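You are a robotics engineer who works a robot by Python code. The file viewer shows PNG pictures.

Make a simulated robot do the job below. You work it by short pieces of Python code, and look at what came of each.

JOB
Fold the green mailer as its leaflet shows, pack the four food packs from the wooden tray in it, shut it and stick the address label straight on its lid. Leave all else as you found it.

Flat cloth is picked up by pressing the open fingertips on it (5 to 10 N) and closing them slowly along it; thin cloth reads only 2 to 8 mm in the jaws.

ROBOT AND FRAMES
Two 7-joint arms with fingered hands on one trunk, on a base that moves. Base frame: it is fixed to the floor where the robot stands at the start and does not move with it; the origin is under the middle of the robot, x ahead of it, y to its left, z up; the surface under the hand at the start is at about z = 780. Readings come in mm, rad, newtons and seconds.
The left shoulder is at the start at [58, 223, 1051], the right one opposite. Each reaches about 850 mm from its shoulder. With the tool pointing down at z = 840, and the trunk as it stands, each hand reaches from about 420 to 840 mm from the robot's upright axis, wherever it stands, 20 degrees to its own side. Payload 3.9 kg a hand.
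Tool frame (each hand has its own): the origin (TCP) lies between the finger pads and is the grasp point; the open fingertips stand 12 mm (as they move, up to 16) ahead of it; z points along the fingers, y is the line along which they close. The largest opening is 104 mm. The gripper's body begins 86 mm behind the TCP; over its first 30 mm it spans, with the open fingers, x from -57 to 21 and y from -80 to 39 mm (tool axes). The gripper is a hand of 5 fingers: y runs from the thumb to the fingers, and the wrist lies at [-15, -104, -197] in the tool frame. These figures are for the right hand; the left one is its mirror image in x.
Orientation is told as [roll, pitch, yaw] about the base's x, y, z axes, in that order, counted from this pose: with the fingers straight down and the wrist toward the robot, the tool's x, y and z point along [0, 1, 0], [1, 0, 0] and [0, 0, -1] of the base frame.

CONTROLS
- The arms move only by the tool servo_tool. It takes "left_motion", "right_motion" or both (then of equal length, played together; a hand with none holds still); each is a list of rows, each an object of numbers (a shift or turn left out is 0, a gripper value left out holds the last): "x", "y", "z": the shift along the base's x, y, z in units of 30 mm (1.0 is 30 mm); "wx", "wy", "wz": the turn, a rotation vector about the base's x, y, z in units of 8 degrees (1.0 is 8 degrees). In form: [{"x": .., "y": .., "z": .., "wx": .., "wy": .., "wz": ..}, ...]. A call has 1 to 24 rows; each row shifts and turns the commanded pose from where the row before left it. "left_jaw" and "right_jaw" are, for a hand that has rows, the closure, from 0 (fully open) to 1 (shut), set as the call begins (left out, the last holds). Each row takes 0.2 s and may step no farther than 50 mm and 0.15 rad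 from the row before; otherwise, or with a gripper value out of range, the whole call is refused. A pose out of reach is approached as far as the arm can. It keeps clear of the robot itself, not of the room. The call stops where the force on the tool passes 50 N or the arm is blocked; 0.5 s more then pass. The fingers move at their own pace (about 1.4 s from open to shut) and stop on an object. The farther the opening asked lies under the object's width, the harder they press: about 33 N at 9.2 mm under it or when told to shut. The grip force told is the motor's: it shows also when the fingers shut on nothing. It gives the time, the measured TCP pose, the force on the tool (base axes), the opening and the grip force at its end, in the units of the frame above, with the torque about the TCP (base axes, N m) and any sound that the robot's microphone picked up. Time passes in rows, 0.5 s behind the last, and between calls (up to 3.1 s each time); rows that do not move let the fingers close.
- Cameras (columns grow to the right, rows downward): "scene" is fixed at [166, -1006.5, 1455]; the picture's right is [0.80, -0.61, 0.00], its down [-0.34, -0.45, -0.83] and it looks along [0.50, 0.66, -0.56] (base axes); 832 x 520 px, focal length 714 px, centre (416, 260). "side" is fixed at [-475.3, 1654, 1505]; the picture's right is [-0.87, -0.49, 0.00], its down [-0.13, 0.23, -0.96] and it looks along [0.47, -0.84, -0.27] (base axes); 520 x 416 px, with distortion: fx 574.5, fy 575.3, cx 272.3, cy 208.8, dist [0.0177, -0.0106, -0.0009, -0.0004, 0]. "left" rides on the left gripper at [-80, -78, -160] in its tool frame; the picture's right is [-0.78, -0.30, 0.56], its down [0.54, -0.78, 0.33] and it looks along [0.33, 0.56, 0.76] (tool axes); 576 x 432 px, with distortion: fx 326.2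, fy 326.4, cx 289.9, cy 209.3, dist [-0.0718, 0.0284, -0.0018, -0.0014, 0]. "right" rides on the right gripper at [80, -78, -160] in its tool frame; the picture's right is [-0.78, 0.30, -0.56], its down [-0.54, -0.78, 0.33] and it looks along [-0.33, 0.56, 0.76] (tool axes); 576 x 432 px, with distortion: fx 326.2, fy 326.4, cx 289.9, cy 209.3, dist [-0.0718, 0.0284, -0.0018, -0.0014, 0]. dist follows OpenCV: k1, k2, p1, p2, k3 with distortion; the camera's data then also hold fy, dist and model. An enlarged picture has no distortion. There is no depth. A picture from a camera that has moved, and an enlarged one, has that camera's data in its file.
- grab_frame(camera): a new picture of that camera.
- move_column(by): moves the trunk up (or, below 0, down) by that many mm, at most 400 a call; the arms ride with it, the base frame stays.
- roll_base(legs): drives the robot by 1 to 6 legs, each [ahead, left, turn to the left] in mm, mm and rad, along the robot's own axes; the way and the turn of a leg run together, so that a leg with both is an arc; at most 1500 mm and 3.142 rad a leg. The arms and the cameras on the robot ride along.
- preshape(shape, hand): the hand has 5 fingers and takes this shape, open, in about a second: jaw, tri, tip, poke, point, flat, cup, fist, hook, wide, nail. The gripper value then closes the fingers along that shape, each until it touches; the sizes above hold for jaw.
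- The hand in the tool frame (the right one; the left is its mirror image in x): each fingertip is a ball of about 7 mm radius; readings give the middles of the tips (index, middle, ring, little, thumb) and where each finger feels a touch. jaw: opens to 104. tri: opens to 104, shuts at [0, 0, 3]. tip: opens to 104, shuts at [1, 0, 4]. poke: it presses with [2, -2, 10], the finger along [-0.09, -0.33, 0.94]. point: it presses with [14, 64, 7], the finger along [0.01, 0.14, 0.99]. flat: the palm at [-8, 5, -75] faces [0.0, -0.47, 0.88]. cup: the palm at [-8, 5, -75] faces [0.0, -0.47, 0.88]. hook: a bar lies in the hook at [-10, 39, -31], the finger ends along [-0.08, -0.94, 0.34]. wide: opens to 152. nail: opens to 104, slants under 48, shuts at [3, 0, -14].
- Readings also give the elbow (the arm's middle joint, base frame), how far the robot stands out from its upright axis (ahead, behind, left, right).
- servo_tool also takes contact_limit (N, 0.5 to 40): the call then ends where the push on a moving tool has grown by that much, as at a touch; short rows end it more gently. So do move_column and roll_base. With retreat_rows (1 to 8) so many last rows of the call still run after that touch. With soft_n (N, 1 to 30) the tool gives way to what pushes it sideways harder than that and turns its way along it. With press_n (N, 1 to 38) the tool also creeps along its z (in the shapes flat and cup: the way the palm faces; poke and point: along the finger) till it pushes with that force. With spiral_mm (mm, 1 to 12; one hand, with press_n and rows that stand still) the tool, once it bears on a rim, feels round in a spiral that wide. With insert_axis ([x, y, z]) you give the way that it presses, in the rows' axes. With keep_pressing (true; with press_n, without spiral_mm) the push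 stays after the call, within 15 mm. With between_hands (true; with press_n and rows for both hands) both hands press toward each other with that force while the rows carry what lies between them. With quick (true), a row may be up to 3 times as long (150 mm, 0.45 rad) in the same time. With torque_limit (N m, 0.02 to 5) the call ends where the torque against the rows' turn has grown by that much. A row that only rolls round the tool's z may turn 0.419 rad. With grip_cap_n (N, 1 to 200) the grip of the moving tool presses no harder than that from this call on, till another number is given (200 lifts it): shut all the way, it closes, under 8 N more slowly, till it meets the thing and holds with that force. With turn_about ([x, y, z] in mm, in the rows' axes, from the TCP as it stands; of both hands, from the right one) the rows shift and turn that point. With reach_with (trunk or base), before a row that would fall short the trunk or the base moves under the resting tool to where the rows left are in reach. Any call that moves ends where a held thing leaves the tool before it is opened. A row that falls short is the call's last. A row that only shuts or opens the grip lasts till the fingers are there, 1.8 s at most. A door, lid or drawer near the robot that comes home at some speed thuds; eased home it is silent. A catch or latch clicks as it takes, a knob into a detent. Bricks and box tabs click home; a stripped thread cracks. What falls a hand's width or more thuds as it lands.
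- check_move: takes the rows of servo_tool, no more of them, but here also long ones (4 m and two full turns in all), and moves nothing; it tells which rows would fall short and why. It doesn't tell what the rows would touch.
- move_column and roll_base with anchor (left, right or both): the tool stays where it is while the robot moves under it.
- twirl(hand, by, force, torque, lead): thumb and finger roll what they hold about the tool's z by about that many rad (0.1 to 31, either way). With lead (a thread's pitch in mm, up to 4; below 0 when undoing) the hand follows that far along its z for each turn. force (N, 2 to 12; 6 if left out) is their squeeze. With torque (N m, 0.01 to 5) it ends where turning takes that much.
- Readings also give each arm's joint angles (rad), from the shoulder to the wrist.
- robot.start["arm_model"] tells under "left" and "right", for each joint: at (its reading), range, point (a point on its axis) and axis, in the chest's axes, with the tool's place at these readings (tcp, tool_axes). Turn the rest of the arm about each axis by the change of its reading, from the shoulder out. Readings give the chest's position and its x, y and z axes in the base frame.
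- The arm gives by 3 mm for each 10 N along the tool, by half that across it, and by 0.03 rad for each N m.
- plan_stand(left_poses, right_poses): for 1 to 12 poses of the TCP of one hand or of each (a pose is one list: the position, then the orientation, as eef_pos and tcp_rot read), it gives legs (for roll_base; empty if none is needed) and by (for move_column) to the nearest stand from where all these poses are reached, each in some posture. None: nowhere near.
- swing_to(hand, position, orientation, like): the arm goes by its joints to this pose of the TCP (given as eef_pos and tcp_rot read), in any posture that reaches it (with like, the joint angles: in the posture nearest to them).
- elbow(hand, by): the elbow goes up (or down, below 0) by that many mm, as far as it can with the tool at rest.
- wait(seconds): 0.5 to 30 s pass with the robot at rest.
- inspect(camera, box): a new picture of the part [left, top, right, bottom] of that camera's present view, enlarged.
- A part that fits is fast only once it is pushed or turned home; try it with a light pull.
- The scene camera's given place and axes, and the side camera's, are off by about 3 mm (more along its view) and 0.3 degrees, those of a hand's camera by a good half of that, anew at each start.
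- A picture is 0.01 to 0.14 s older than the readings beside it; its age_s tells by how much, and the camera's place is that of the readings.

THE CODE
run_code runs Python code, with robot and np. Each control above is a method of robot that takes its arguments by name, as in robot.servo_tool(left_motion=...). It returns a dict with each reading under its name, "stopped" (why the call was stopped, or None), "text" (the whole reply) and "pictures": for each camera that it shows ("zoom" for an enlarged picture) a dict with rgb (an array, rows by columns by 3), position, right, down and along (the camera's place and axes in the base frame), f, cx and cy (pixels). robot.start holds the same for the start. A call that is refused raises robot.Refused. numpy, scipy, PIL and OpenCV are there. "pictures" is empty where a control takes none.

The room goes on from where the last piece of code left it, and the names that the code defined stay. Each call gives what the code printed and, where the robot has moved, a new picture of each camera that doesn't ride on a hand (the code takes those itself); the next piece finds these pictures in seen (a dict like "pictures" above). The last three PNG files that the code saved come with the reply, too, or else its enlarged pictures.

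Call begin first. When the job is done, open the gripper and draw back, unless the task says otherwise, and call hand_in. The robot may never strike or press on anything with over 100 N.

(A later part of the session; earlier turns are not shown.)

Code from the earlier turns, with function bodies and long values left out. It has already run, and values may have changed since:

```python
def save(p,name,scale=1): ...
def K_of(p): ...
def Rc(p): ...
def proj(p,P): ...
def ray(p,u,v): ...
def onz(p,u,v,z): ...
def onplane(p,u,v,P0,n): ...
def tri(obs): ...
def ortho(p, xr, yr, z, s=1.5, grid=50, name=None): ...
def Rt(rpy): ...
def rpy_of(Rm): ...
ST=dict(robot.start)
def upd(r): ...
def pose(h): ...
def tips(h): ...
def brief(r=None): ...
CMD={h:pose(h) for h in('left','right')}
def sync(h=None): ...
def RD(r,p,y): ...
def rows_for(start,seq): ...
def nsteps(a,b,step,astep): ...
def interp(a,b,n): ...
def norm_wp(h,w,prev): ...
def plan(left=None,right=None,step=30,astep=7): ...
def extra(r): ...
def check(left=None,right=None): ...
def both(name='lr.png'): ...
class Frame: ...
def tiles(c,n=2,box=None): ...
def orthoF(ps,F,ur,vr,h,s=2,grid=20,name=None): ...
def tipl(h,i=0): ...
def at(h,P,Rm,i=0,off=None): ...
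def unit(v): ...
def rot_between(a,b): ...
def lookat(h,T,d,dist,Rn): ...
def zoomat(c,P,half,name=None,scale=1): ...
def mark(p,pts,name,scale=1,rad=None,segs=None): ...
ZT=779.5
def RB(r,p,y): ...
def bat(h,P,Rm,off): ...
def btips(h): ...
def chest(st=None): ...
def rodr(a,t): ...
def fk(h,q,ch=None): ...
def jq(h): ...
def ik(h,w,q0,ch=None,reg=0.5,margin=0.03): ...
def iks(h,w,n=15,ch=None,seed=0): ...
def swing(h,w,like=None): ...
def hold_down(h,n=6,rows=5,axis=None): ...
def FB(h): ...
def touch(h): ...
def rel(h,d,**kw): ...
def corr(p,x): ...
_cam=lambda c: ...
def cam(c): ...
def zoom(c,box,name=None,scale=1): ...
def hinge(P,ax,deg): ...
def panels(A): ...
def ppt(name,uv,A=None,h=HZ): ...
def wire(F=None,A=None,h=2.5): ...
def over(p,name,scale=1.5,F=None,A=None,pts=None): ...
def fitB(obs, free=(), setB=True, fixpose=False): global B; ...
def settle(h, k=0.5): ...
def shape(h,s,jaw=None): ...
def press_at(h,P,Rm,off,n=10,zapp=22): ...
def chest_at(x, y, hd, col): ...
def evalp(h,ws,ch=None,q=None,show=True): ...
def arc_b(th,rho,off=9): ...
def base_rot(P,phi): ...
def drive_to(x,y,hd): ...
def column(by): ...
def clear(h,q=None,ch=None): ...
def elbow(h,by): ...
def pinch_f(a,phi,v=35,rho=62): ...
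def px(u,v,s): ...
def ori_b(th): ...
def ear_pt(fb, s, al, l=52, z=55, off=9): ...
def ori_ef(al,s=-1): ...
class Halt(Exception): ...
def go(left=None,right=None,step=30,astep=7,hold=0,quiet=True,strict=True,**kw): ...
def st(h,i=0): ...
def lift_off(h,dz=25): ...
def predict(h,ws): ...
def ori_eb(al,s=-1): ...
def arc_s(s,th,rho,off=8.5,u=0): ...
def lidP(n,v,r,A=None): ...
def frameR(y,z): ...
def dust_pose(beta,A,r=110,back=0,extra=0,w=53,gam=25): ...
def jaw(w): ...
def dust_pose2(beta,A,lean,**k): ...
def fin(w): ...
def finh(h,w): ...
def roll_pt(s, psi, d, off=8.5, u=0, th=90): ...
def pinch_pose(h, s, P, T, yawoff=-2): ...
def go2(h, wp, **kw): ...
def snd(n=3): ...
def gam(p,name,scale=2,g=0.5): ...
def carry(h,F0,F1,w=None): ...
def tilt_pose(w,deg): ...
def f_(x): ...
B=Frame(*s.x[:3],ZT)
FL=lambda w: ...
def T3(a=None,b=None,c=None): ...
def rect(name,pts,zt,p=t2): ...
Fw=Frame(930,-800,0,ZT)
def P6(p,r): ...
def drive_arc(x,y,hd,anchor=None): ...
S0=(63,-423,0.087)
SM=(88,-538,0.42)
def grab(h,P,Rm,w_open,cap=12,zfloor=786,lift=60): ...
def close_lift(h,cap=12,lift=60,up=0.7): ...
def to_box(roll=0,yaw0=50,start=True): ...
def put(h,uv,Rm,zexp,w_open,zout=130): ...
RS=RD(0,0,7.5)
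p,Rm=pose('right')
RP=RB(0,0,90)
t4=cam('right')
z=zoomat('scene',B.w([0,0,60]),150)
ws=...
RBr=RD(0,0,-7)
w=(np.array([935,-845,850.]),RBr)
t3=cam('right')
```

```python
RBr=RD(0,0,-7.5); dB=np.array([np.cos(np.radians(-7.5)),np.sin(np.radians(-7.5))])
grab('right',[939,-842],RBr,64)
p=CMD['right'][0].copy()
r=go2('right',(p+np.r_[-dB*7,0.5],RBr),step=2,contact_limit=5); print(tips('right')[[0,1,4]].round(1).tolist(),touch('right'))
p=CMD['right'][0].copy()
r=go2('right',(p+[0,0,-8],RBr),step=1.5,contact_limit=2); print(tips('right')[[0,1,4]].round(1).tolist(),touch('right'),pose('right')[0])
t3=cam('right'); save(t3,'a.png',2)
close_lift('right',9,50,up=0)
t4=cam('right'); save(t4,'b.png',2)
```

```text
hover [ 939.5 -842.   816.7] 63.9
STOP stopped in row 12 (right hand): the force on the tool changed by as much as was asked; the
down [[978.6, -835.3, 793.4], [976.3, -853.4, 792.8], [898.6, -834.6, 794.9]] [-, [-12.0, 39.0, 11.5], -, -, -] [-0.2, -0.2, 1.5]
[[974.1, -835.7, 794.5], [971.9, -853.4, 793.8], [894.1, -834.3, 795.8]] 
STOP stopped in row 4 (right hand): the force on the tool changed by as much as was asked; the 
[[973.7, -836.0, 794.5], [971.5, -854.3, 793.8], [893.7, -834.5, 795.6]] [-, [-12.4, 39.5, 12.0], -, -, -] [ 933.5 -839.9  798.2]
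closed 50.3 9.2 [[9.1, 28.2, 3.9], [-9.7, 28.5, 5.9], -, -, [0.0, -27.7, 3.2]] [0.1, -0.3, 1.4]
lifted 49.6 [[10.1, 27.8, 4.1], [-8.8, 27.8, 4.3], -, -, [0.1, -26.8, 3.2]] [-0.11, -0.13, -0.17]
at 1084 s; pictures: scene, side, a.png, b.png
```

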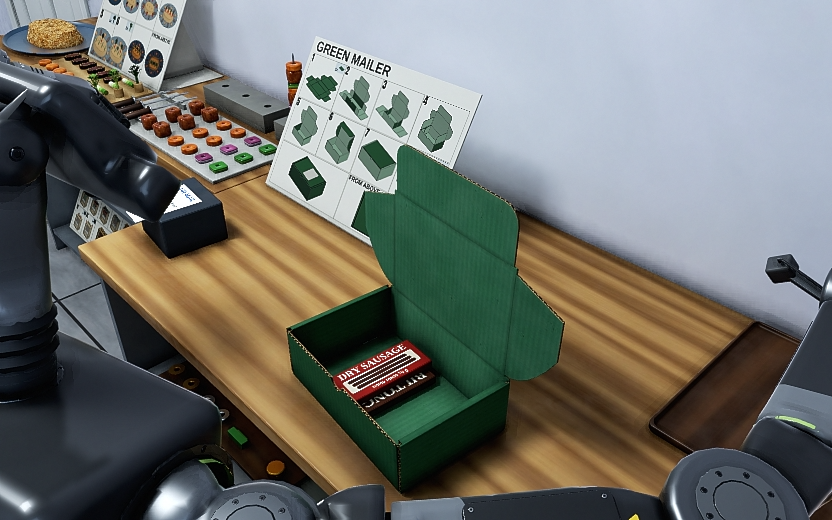

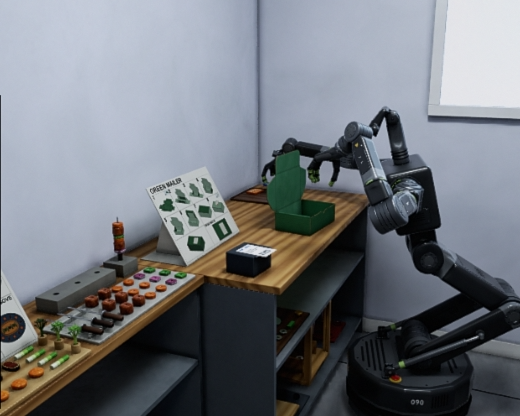

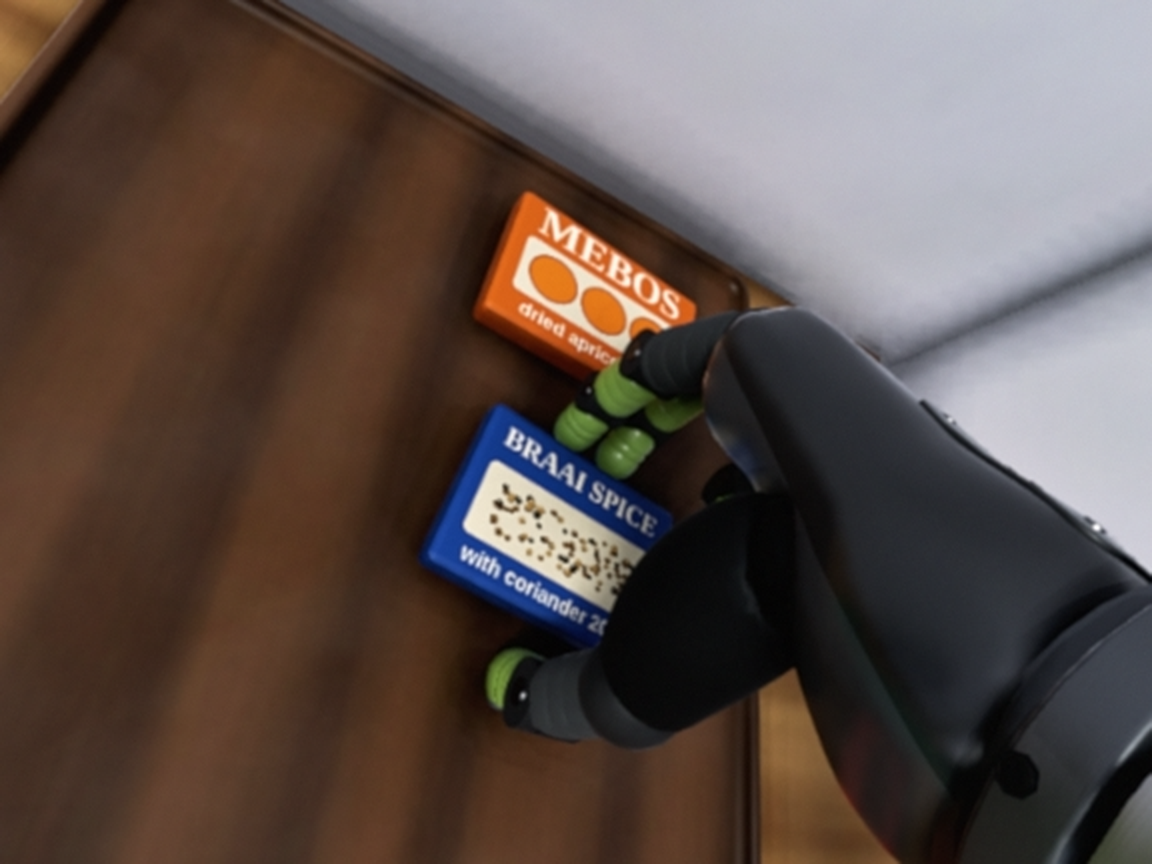

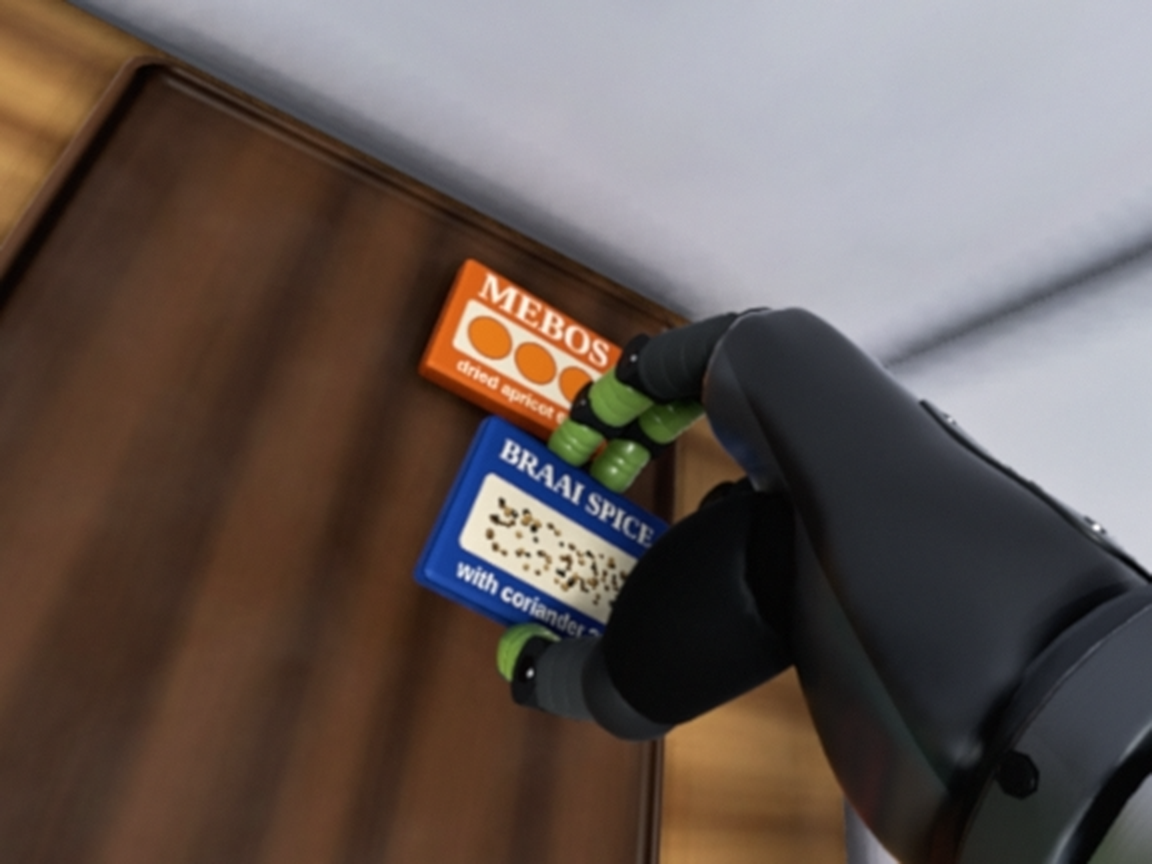

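```python
S2=(-45,-400,0.05)
def to_box2():
    go(right=(np.array([770,-820,900.]),RD(0,0,10)),step=25); print(clear('right'))
    drive_arc(*S0,anchor='right')
    go(right=(np.array([630,-790,915.]),RD(0,0,10)),step=25); print(clear('right'))
    drive_arc(*S2)
    ws=[bat('right',[-20,-170,135],RB(0,0,5),[0,0,0]),bat('right',[-2,-50,130],RB(0,0,0),[0,0,0])]
    predict('right',ws+[bat('right',[0,-51,15],RB(0,0,0),[0,0,0])])
    go(right=ws,step=25,hold=1); print(ST['right_width'],touch('right'),clear('right'))
p,Rm=pose('right')
for q in ((487,416),(414,579)):
    X=onz(t4,*px(*q,2),p[2]-2); print((Rm.T@(X-p)).round(1))
to_box2()
t4=cam('right'); over(t4,'b.png',2); z=zoomat('scene',B.w([0,0,80]),190); over(z,'a.png',1.5)
```

```text
[38.1 24.1  2.1]
[ 36.9 -28.7   2.1]
{'label': 712, 'table': 175, 'leaflet': 605, 'wall': 55}
base [64.5, -425.7, 0.094] None right_touch: [[9.4, 26.6, 5.0], [-9.0, 27.8, 3.8], -, -, [-1.6, -27.2, 2.5]]
   R [ 769. -819.  899.] elb [376.2, -885.0, 1020.1] {'label': 662, 'table': 188, 'leaflet': 601, 'wall': 172}
{'label': 662, 'table': 228, 'leaflet': 627, 'wall': 125}
base [-47.2, -396.7, 0.046] None right_touch: [[8.8, 28.6, 3.7], [-9.1, 28.4, 3.6], -, -, [-0.1, -27.1, 3.4]]
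   R [ 505. -790.  914.] elb [140.3, -927.8, 1010.9] {'label': 690, 'table': 272, 'leaflet': 682, 'wall': 157}
   r err 0.0 marg 0.59 elb [ 239. -877. 1022.] wr [ 424. -654. 1112.] {'label': 672, 'table': 258, 'leaflet': 548, 'wall': 197}
   r err 0.0 marg 0.47 elb [ 317. -792. 1035.] wr [ 441. -525. 1107.] {'label': 550, 'table': 235, 'leaflet': 453, 'wall': 272}
   r err 0.0 marg 0.63 elb [ 313. -800.  981.] wr [ 443. -526.  992.] {'label': 514, 'table': 146, 'leaflet': 403, 'wall': 265}
49.8 [[9.4, 28.4, 3.5], [-9.2, 28.4, 4.0], -, -, [0.1, -26.9, 2.3]] {'label': 548, 'table': 234, 'leaflet': 455, 'wall': 274}
at 1098 s; pictures: scene, side, b.png, a.png
```

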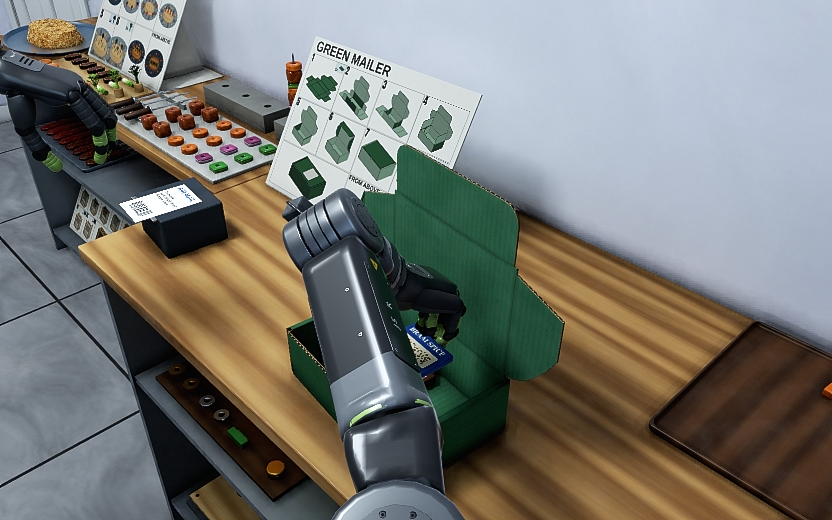

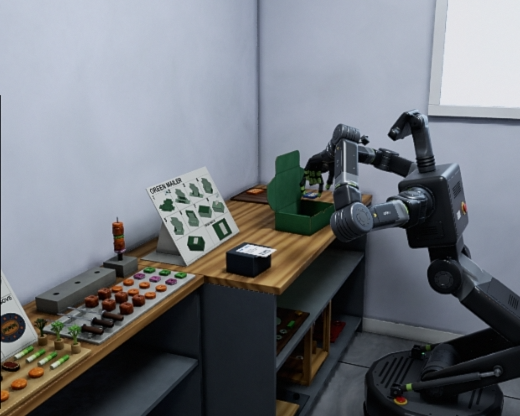

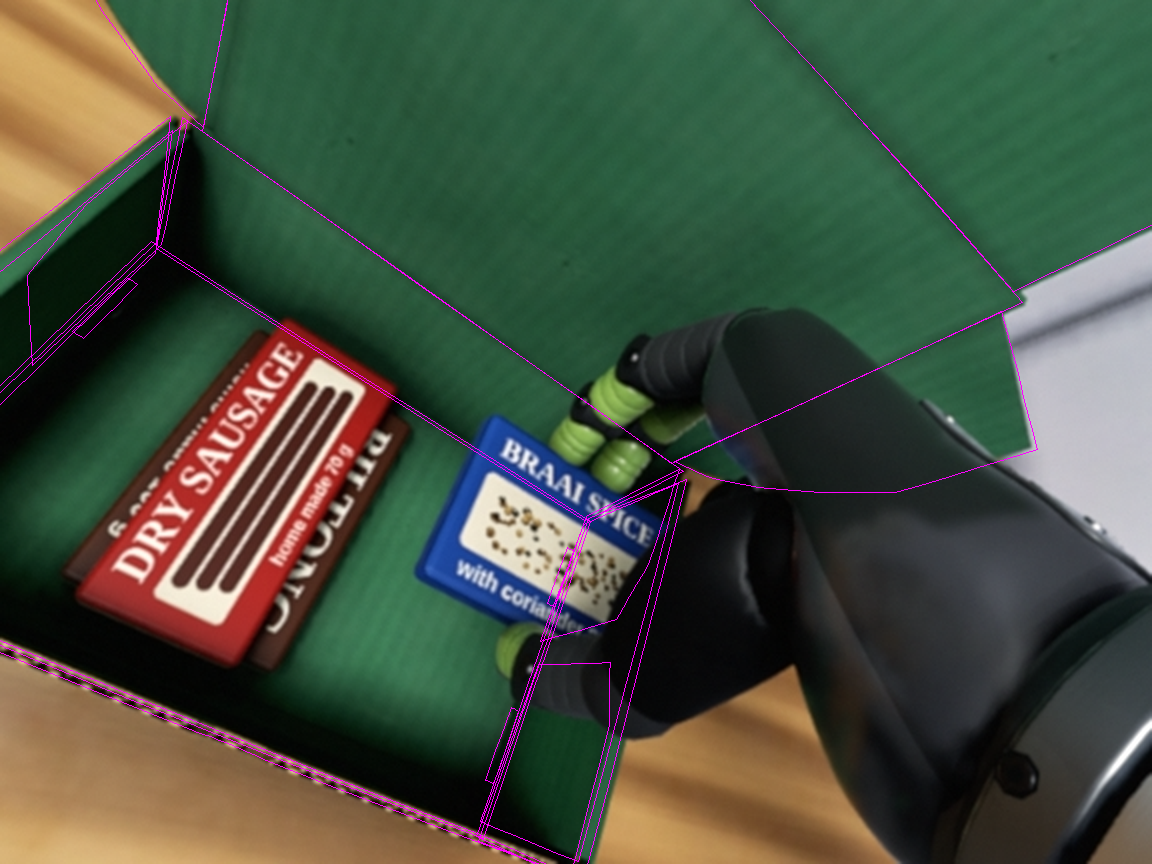

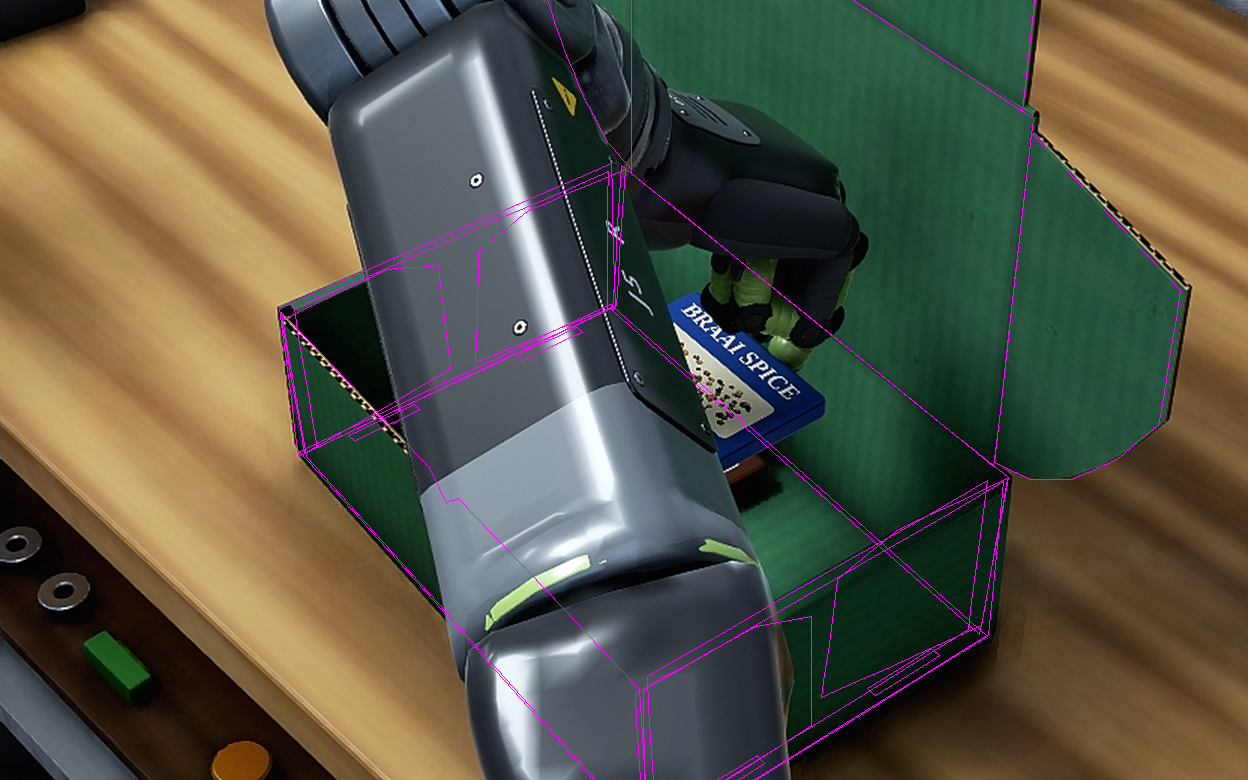

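```python
for q in ((411,430),(272,670),(64,573)): print(B.l(onz(t4,*px(*q,2),ZT+17.6)).round(1))
put('right',[2,-52],RB(0,0,0),15,64)
t4=cam('right'); over(t4,'a.png',2)
go(right=[bat('right',[-20,-170,135],RB(0,0,5),[0,0,0]),(np.array([505,-790,915.]),RD(0,0,8))])
drive_arc(*S0)
go(right=(np.array([810,-830,900.]),RD(0,0,5)))
drive_arc(*SM,anchor='right')
go(right=(np.array([945,-820,890.]),RD(0,0,0))); print(clear('right'))
SB=(122,-612,0.62); c=chest_at(*SB,-45); evalp('right',[(np.array([945,-820,890.]),RD(0,0,0)),(np.array([1022,-837,797.]),RD(0,0,0))],c,q=jq('right'))
```

```text
[ 60.6 -11.9  17.6]
[-53.5 -10.   17.6]
[-53.2  65.4  17.6]
STOP stopped in row 8 (right hand): the force on the tool changed by as much as was asked; the 
down [  3.3 -52.7  15.4] [ 0.2 -0.2  0.7] [[9.4, 27.8, 5.0], [-9.3, 27.6, 4.0], -, -, [-0.2, -26.6, 2.8]]
open 64.7  [0.  0.2 0.5]
base [64.0, -420.3, 0.085] None 
   R [ 630. -792.  915.] elb [271.3, -946.6, 1007.8] {'label': 664, 'table': 227, 'leaflet': 629, 'wall': 124}
base [87.4, -540.0, 0.424] None 
   R [ 811. -829.  900.] elb [446.8, -975.9, 1003.7] {'label': 711, 'table': 161, 'leaflet': 595, 'wall': 74}
{'label': 709, 'table': 166, 'leaflet': 555, 'wall': 168}
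   r err 0.0 marg 0.73 [1.7, 1.33, -1.17, 1.2, 1.15, -1.28, 0.47] elb [ 572. -948. 1004.] wr [ 841. -835. 1087.]
   r err 0.0 marg 0.55 [1.61, 1.05, -1.15, 0.58, 1.22, -1.0, 0.15] elb [ 615. -870.  979.] wr [ 918. -852.  994.]
at 1125 s; pictures: scene, side, a.png
```

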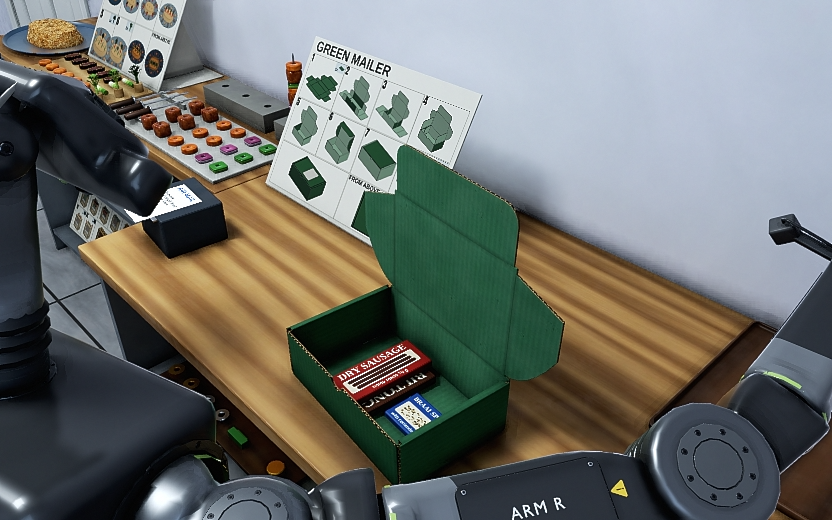

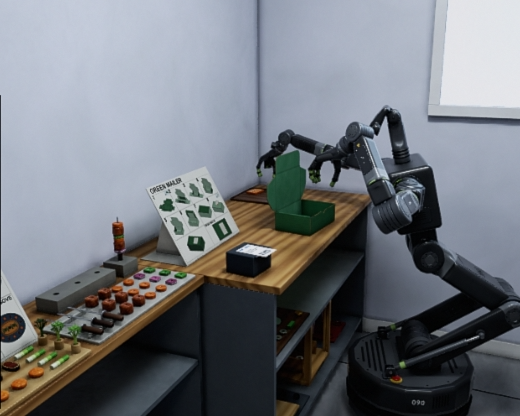

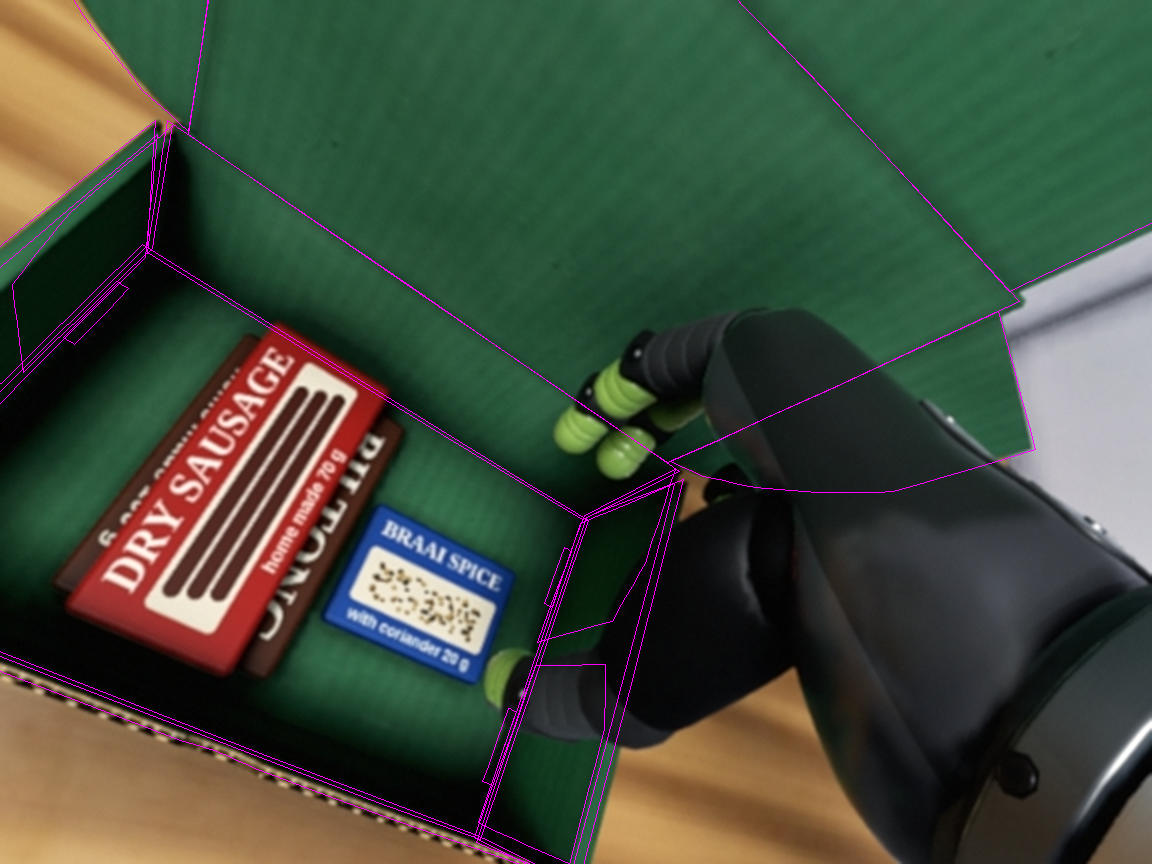

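```python
drive_arc(*SB,anchor='right')
RM=RD(0,0,0)
w=(np.array([1014,-837,845.]),RM); print(check(right=[w,(np.array([1020,-837,797.]),RM)])[:100])
go(right=w,hold=1,right_jaw=jaw(68))
t3=cam('right'); orthoF(t3,Fw,(0,190),(-130,70),19,s=3.5,grid=20,name='c.png')
grab('right',[1020,-836.5],RM,68)
p=CMD['right'][0].copy()
r=go2('right',(p+[-7,0,0.5],RM),step=2,contact_limit=5); print(tips('right')[[0,1,4]].round(1).tolist(),touch('right'))
p=CMD['right'][0].copy()
r=go2('right',(p+[0,0,-9],RM),step=1.5,contact_limit=2); print(tips('right')[[0,1,4]].round(1).tolist(),touch('right'),pose('right')[0])
t3=cam('right'); save(t3,'a.png',2)
```

```text
base [123.2, -608.8, 0.616] None 
   R [ 944. -822.  892.] elb [573.8, -953.7, 1005.4] {'label': 739, 'table': 161, 'leaflet': 558, 'wall': 81}
every row is in reach
right fingertips at the last pose, as now bent (base frame): [[1060.0, -827.0,
hover [1019.1 -835.1  816.4] 67.8
STOP stopped in row 11 (right hand): the force on the tool changed by as much as was asked; the
down [[1060.5, -826.6, 794.5], [1061.4, -844.2, 794.4], [976.8, -834.9, 796.5]]  [-0.2, 0.9, 0.4]
[[1053.8, -825.4, 795.6], [1054.7, -843.0, 795.4], [970.1, -833.7, 797.7]] 
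STOP stopped in row 3 (right hand): the force on the tool changed by as much as was asked; the 
[[1054.2, -827.7, 793.6], [1054.0, -844.6, 793.4], [970.5, -836.0, 795.6]] [-, [-11.5, 39.8, 9.0], -, -, -] [1012.6 -836.6  797.3]
at 1138 s; pictures: scene, side, c.png, a.png
```

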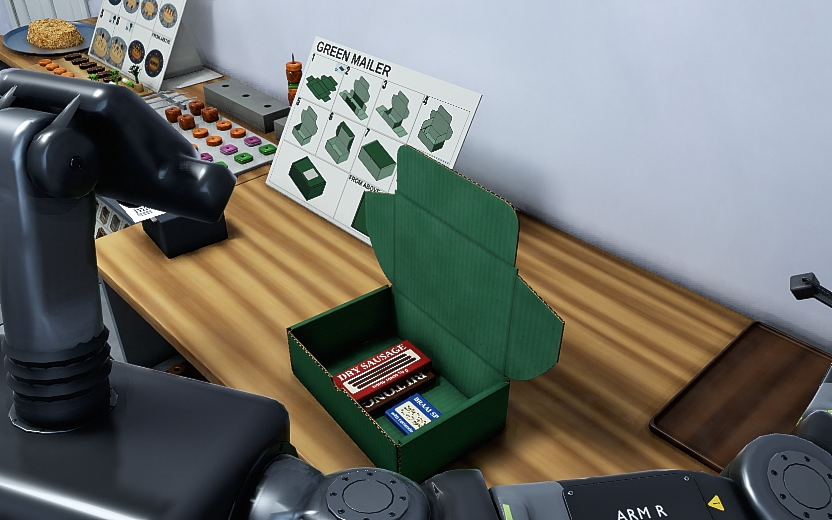

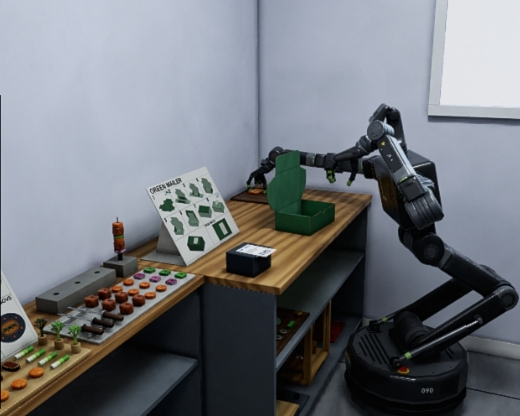

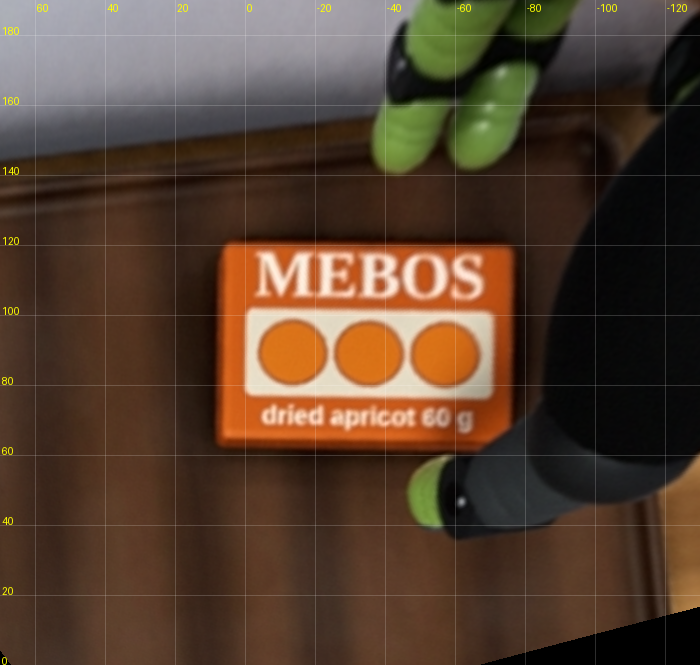

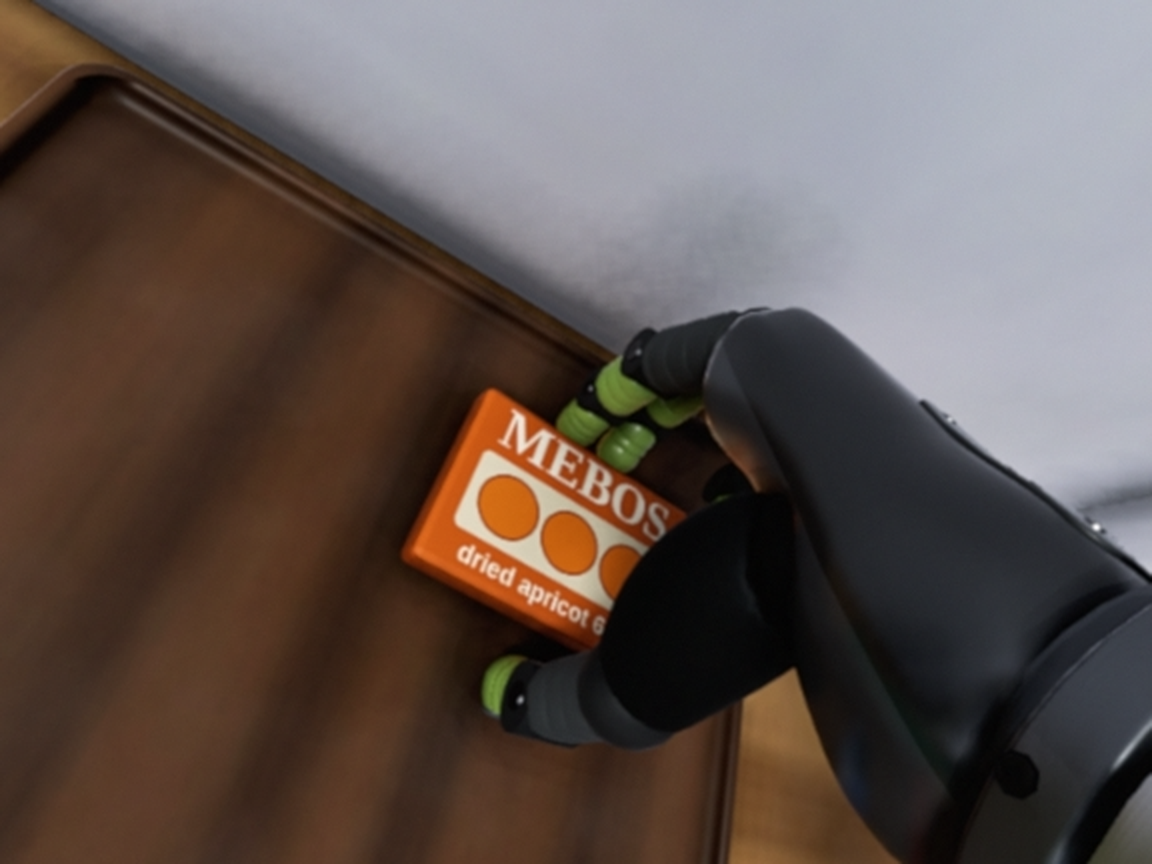

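```python
close_lift('right',11,50,up=0.3)
t4=cam('right'); save(t4,'c.png',2)
if ST['right_width']<45: raise Halt('no pack')
go(right=(np.array([940,-820,885.]),RD(0,0,0)),step=25)
drive_arc(*SM,anchor='right')
to_box2()
t4=cam('right'); over(t4,'b.png',2)
p,Rm=pose('right')
```

```text
closed 52.3 11.0 [[9.5, 29.4, 4.3], [-7.1, 28.4, 3.8], -, -, [-1.1, -28.8, 2.2]] [0.1, 0.0, 0.6]
lifted 51.9 [[8.2, 29.0, 4.4], [-7.6, 29.5, 4.6], -, -, [1.1, -29.1, 3.3]] [-0.19, -0.08, -0.57]
base [90.6, -544.5, 0.426] None right_touch: [[9.1, 28.8, 3.6], [-8.0, 29.2, 3.6], -, -, [1.4, -29.0, 3.4]]
   R [ 940. -819.  885.] elb [542.2, -862.4, 1003.5] {'label': 714, 'table': 163, 'leaflet': 554, 'wall': 169}
{'label': 713, 'table': 175, 'leaflet': 602, 'wall': 58}
base [66.6, -421.9, 0.089] None right_touch: [[9.5, 28.8, 3.8], [-9.0, 28.9, 3.8], -, -, [0.5, -28.6, 3.6]]
   R [ 770. -819.  901.] elb [383.8, -873.4, 993.8] {'label': 663, 'table': 169, 'leaflet': 600, 'wall': 173}
{'label': 664, 'table': 222, 'leaflet': 628, 'wall': 127}
base [-50.9, -397.2, 0.044] None right_touch: [[9.3, 28.9, 3.6], [-9.2, 29.3, 4.0], -, -, [1.4, -28.4, 3.3]]
   R [ 504. -790.  916.] elb [147.9, -928.7, 991.4] {'label': 695, 'table': 273, 'leaflet': 683, 'wall': 158}
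   r err 0.0 marg 0.46 elb [ 249. -868.  987.] wr [ 424. -654. 1112.] {'label': 672, 'table': 252, 'leaflet': 548, 'wall': 204}
   r err 0.0 marg 0.33 elb [ 323. -780.  993.] wr [ 441. -525. 1107.] {'label': 550, 'table': 216, 'leaflet': 453, 'wall': 283}
   r err 0.0 marg 0.51 elb [ 308. -792.  937.] wr [ 443. -526.  992.] {'label': 514, 'table': 127, 'leaflet': 403, 'wall': 273}
52.2 [[8.5, 29.2, 4.3], [-8.3, 29.3, 4.3], -, -, [0.3, -29.8, 3.0]] {'label': 549, 'table': 215, 'leaflet': 452, 'wall': 285}
at 1161 s; pictures: scene, side, c.png, b.png
```

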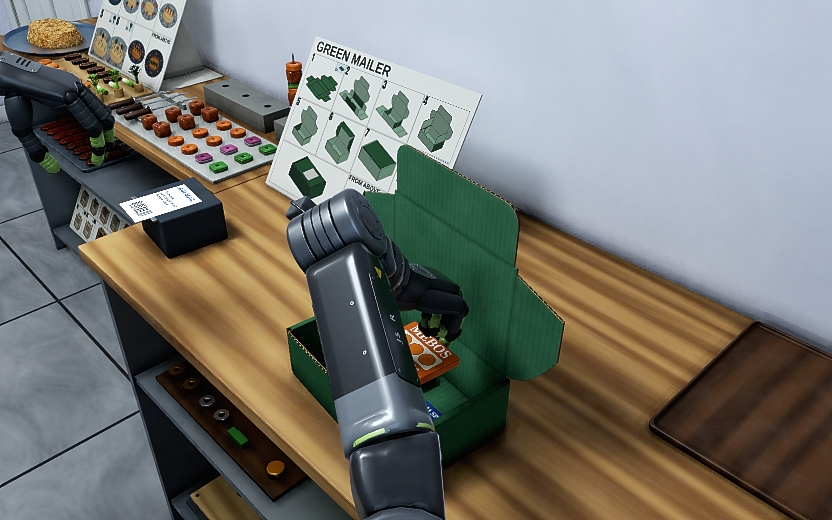

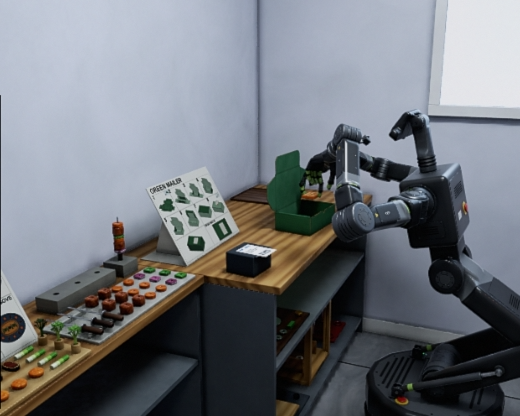

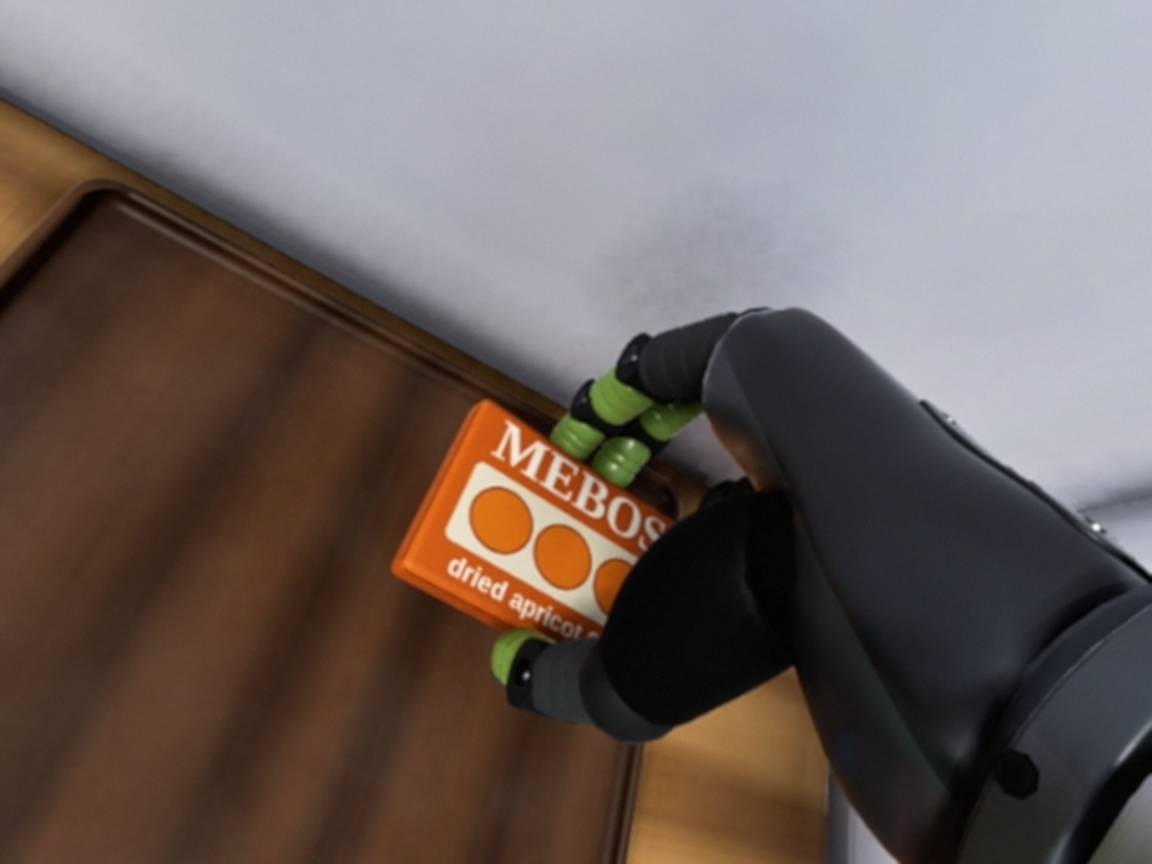

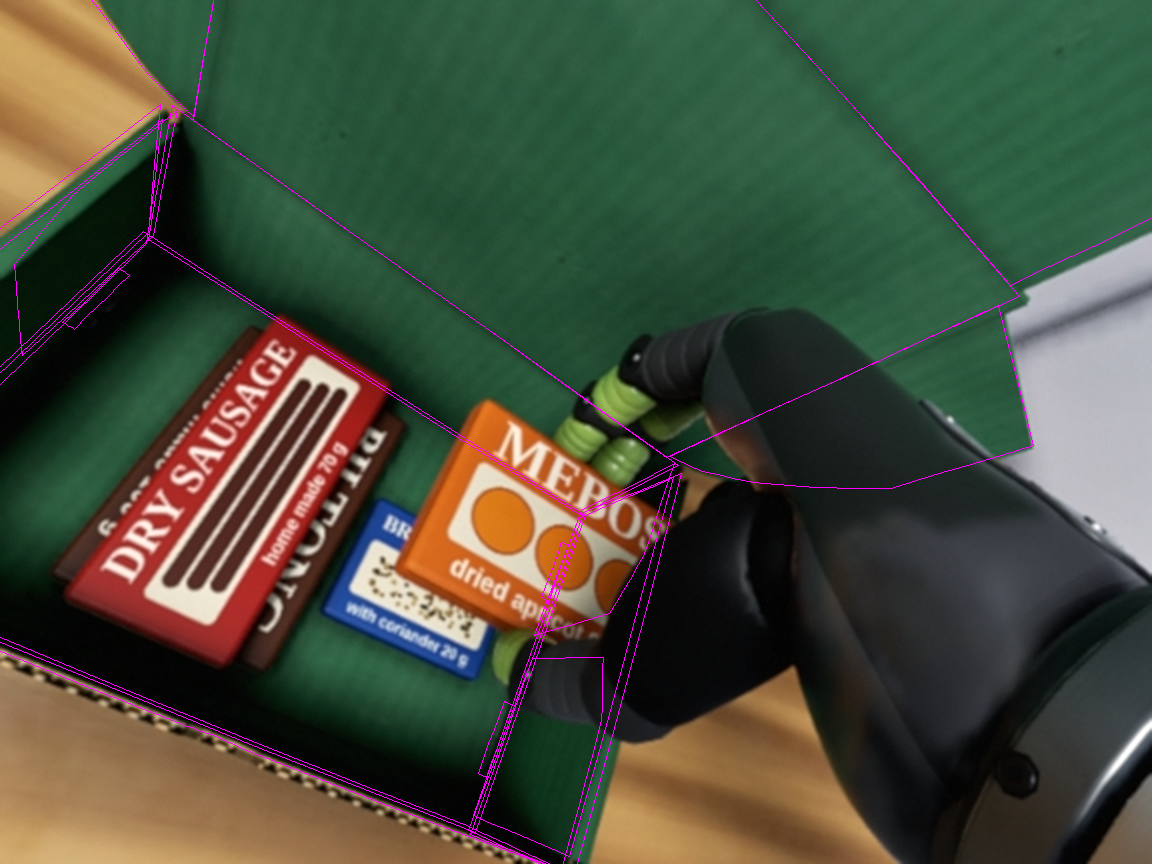

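```python
for q in ((485,399),(395,569)):
    X=onz(t4,*px(*q,2),p[2]+1.5); print((Rm.T@(X-p)).round(1))
put('right',[3,-55],RB(0,0,0),24.5,68)
t4=cam('right'); over(t4,'b.png',2)
go(right=[bat('right',[-30,-170,150],RB(0,0,10),[0,0,0]),(np.array([505,-790,960.]),RD(0,0,30))])
z=zoomat('scene',B.w([0,0,60]),150); over(z,'a.png',1.5)
```

```text
[39.3 24.6 -1.6]
[ 40.8 -31.7  -1.5]
STOP stopped in row 8 (right hand): the force on the tool changed by as much as was asked; the 
down [  2.1 -55.   25.2] [-1.2 -0.1  1.6] [[9.0, 29.5, 4.4], [-9.2, 29.3, 3.9], -, -, [0.2, -28.7, 3.1]]
open 68.2  [-0.2 -0.1  0.3]
at 1178 s; pictures: scene, side, b.png, a.png
```

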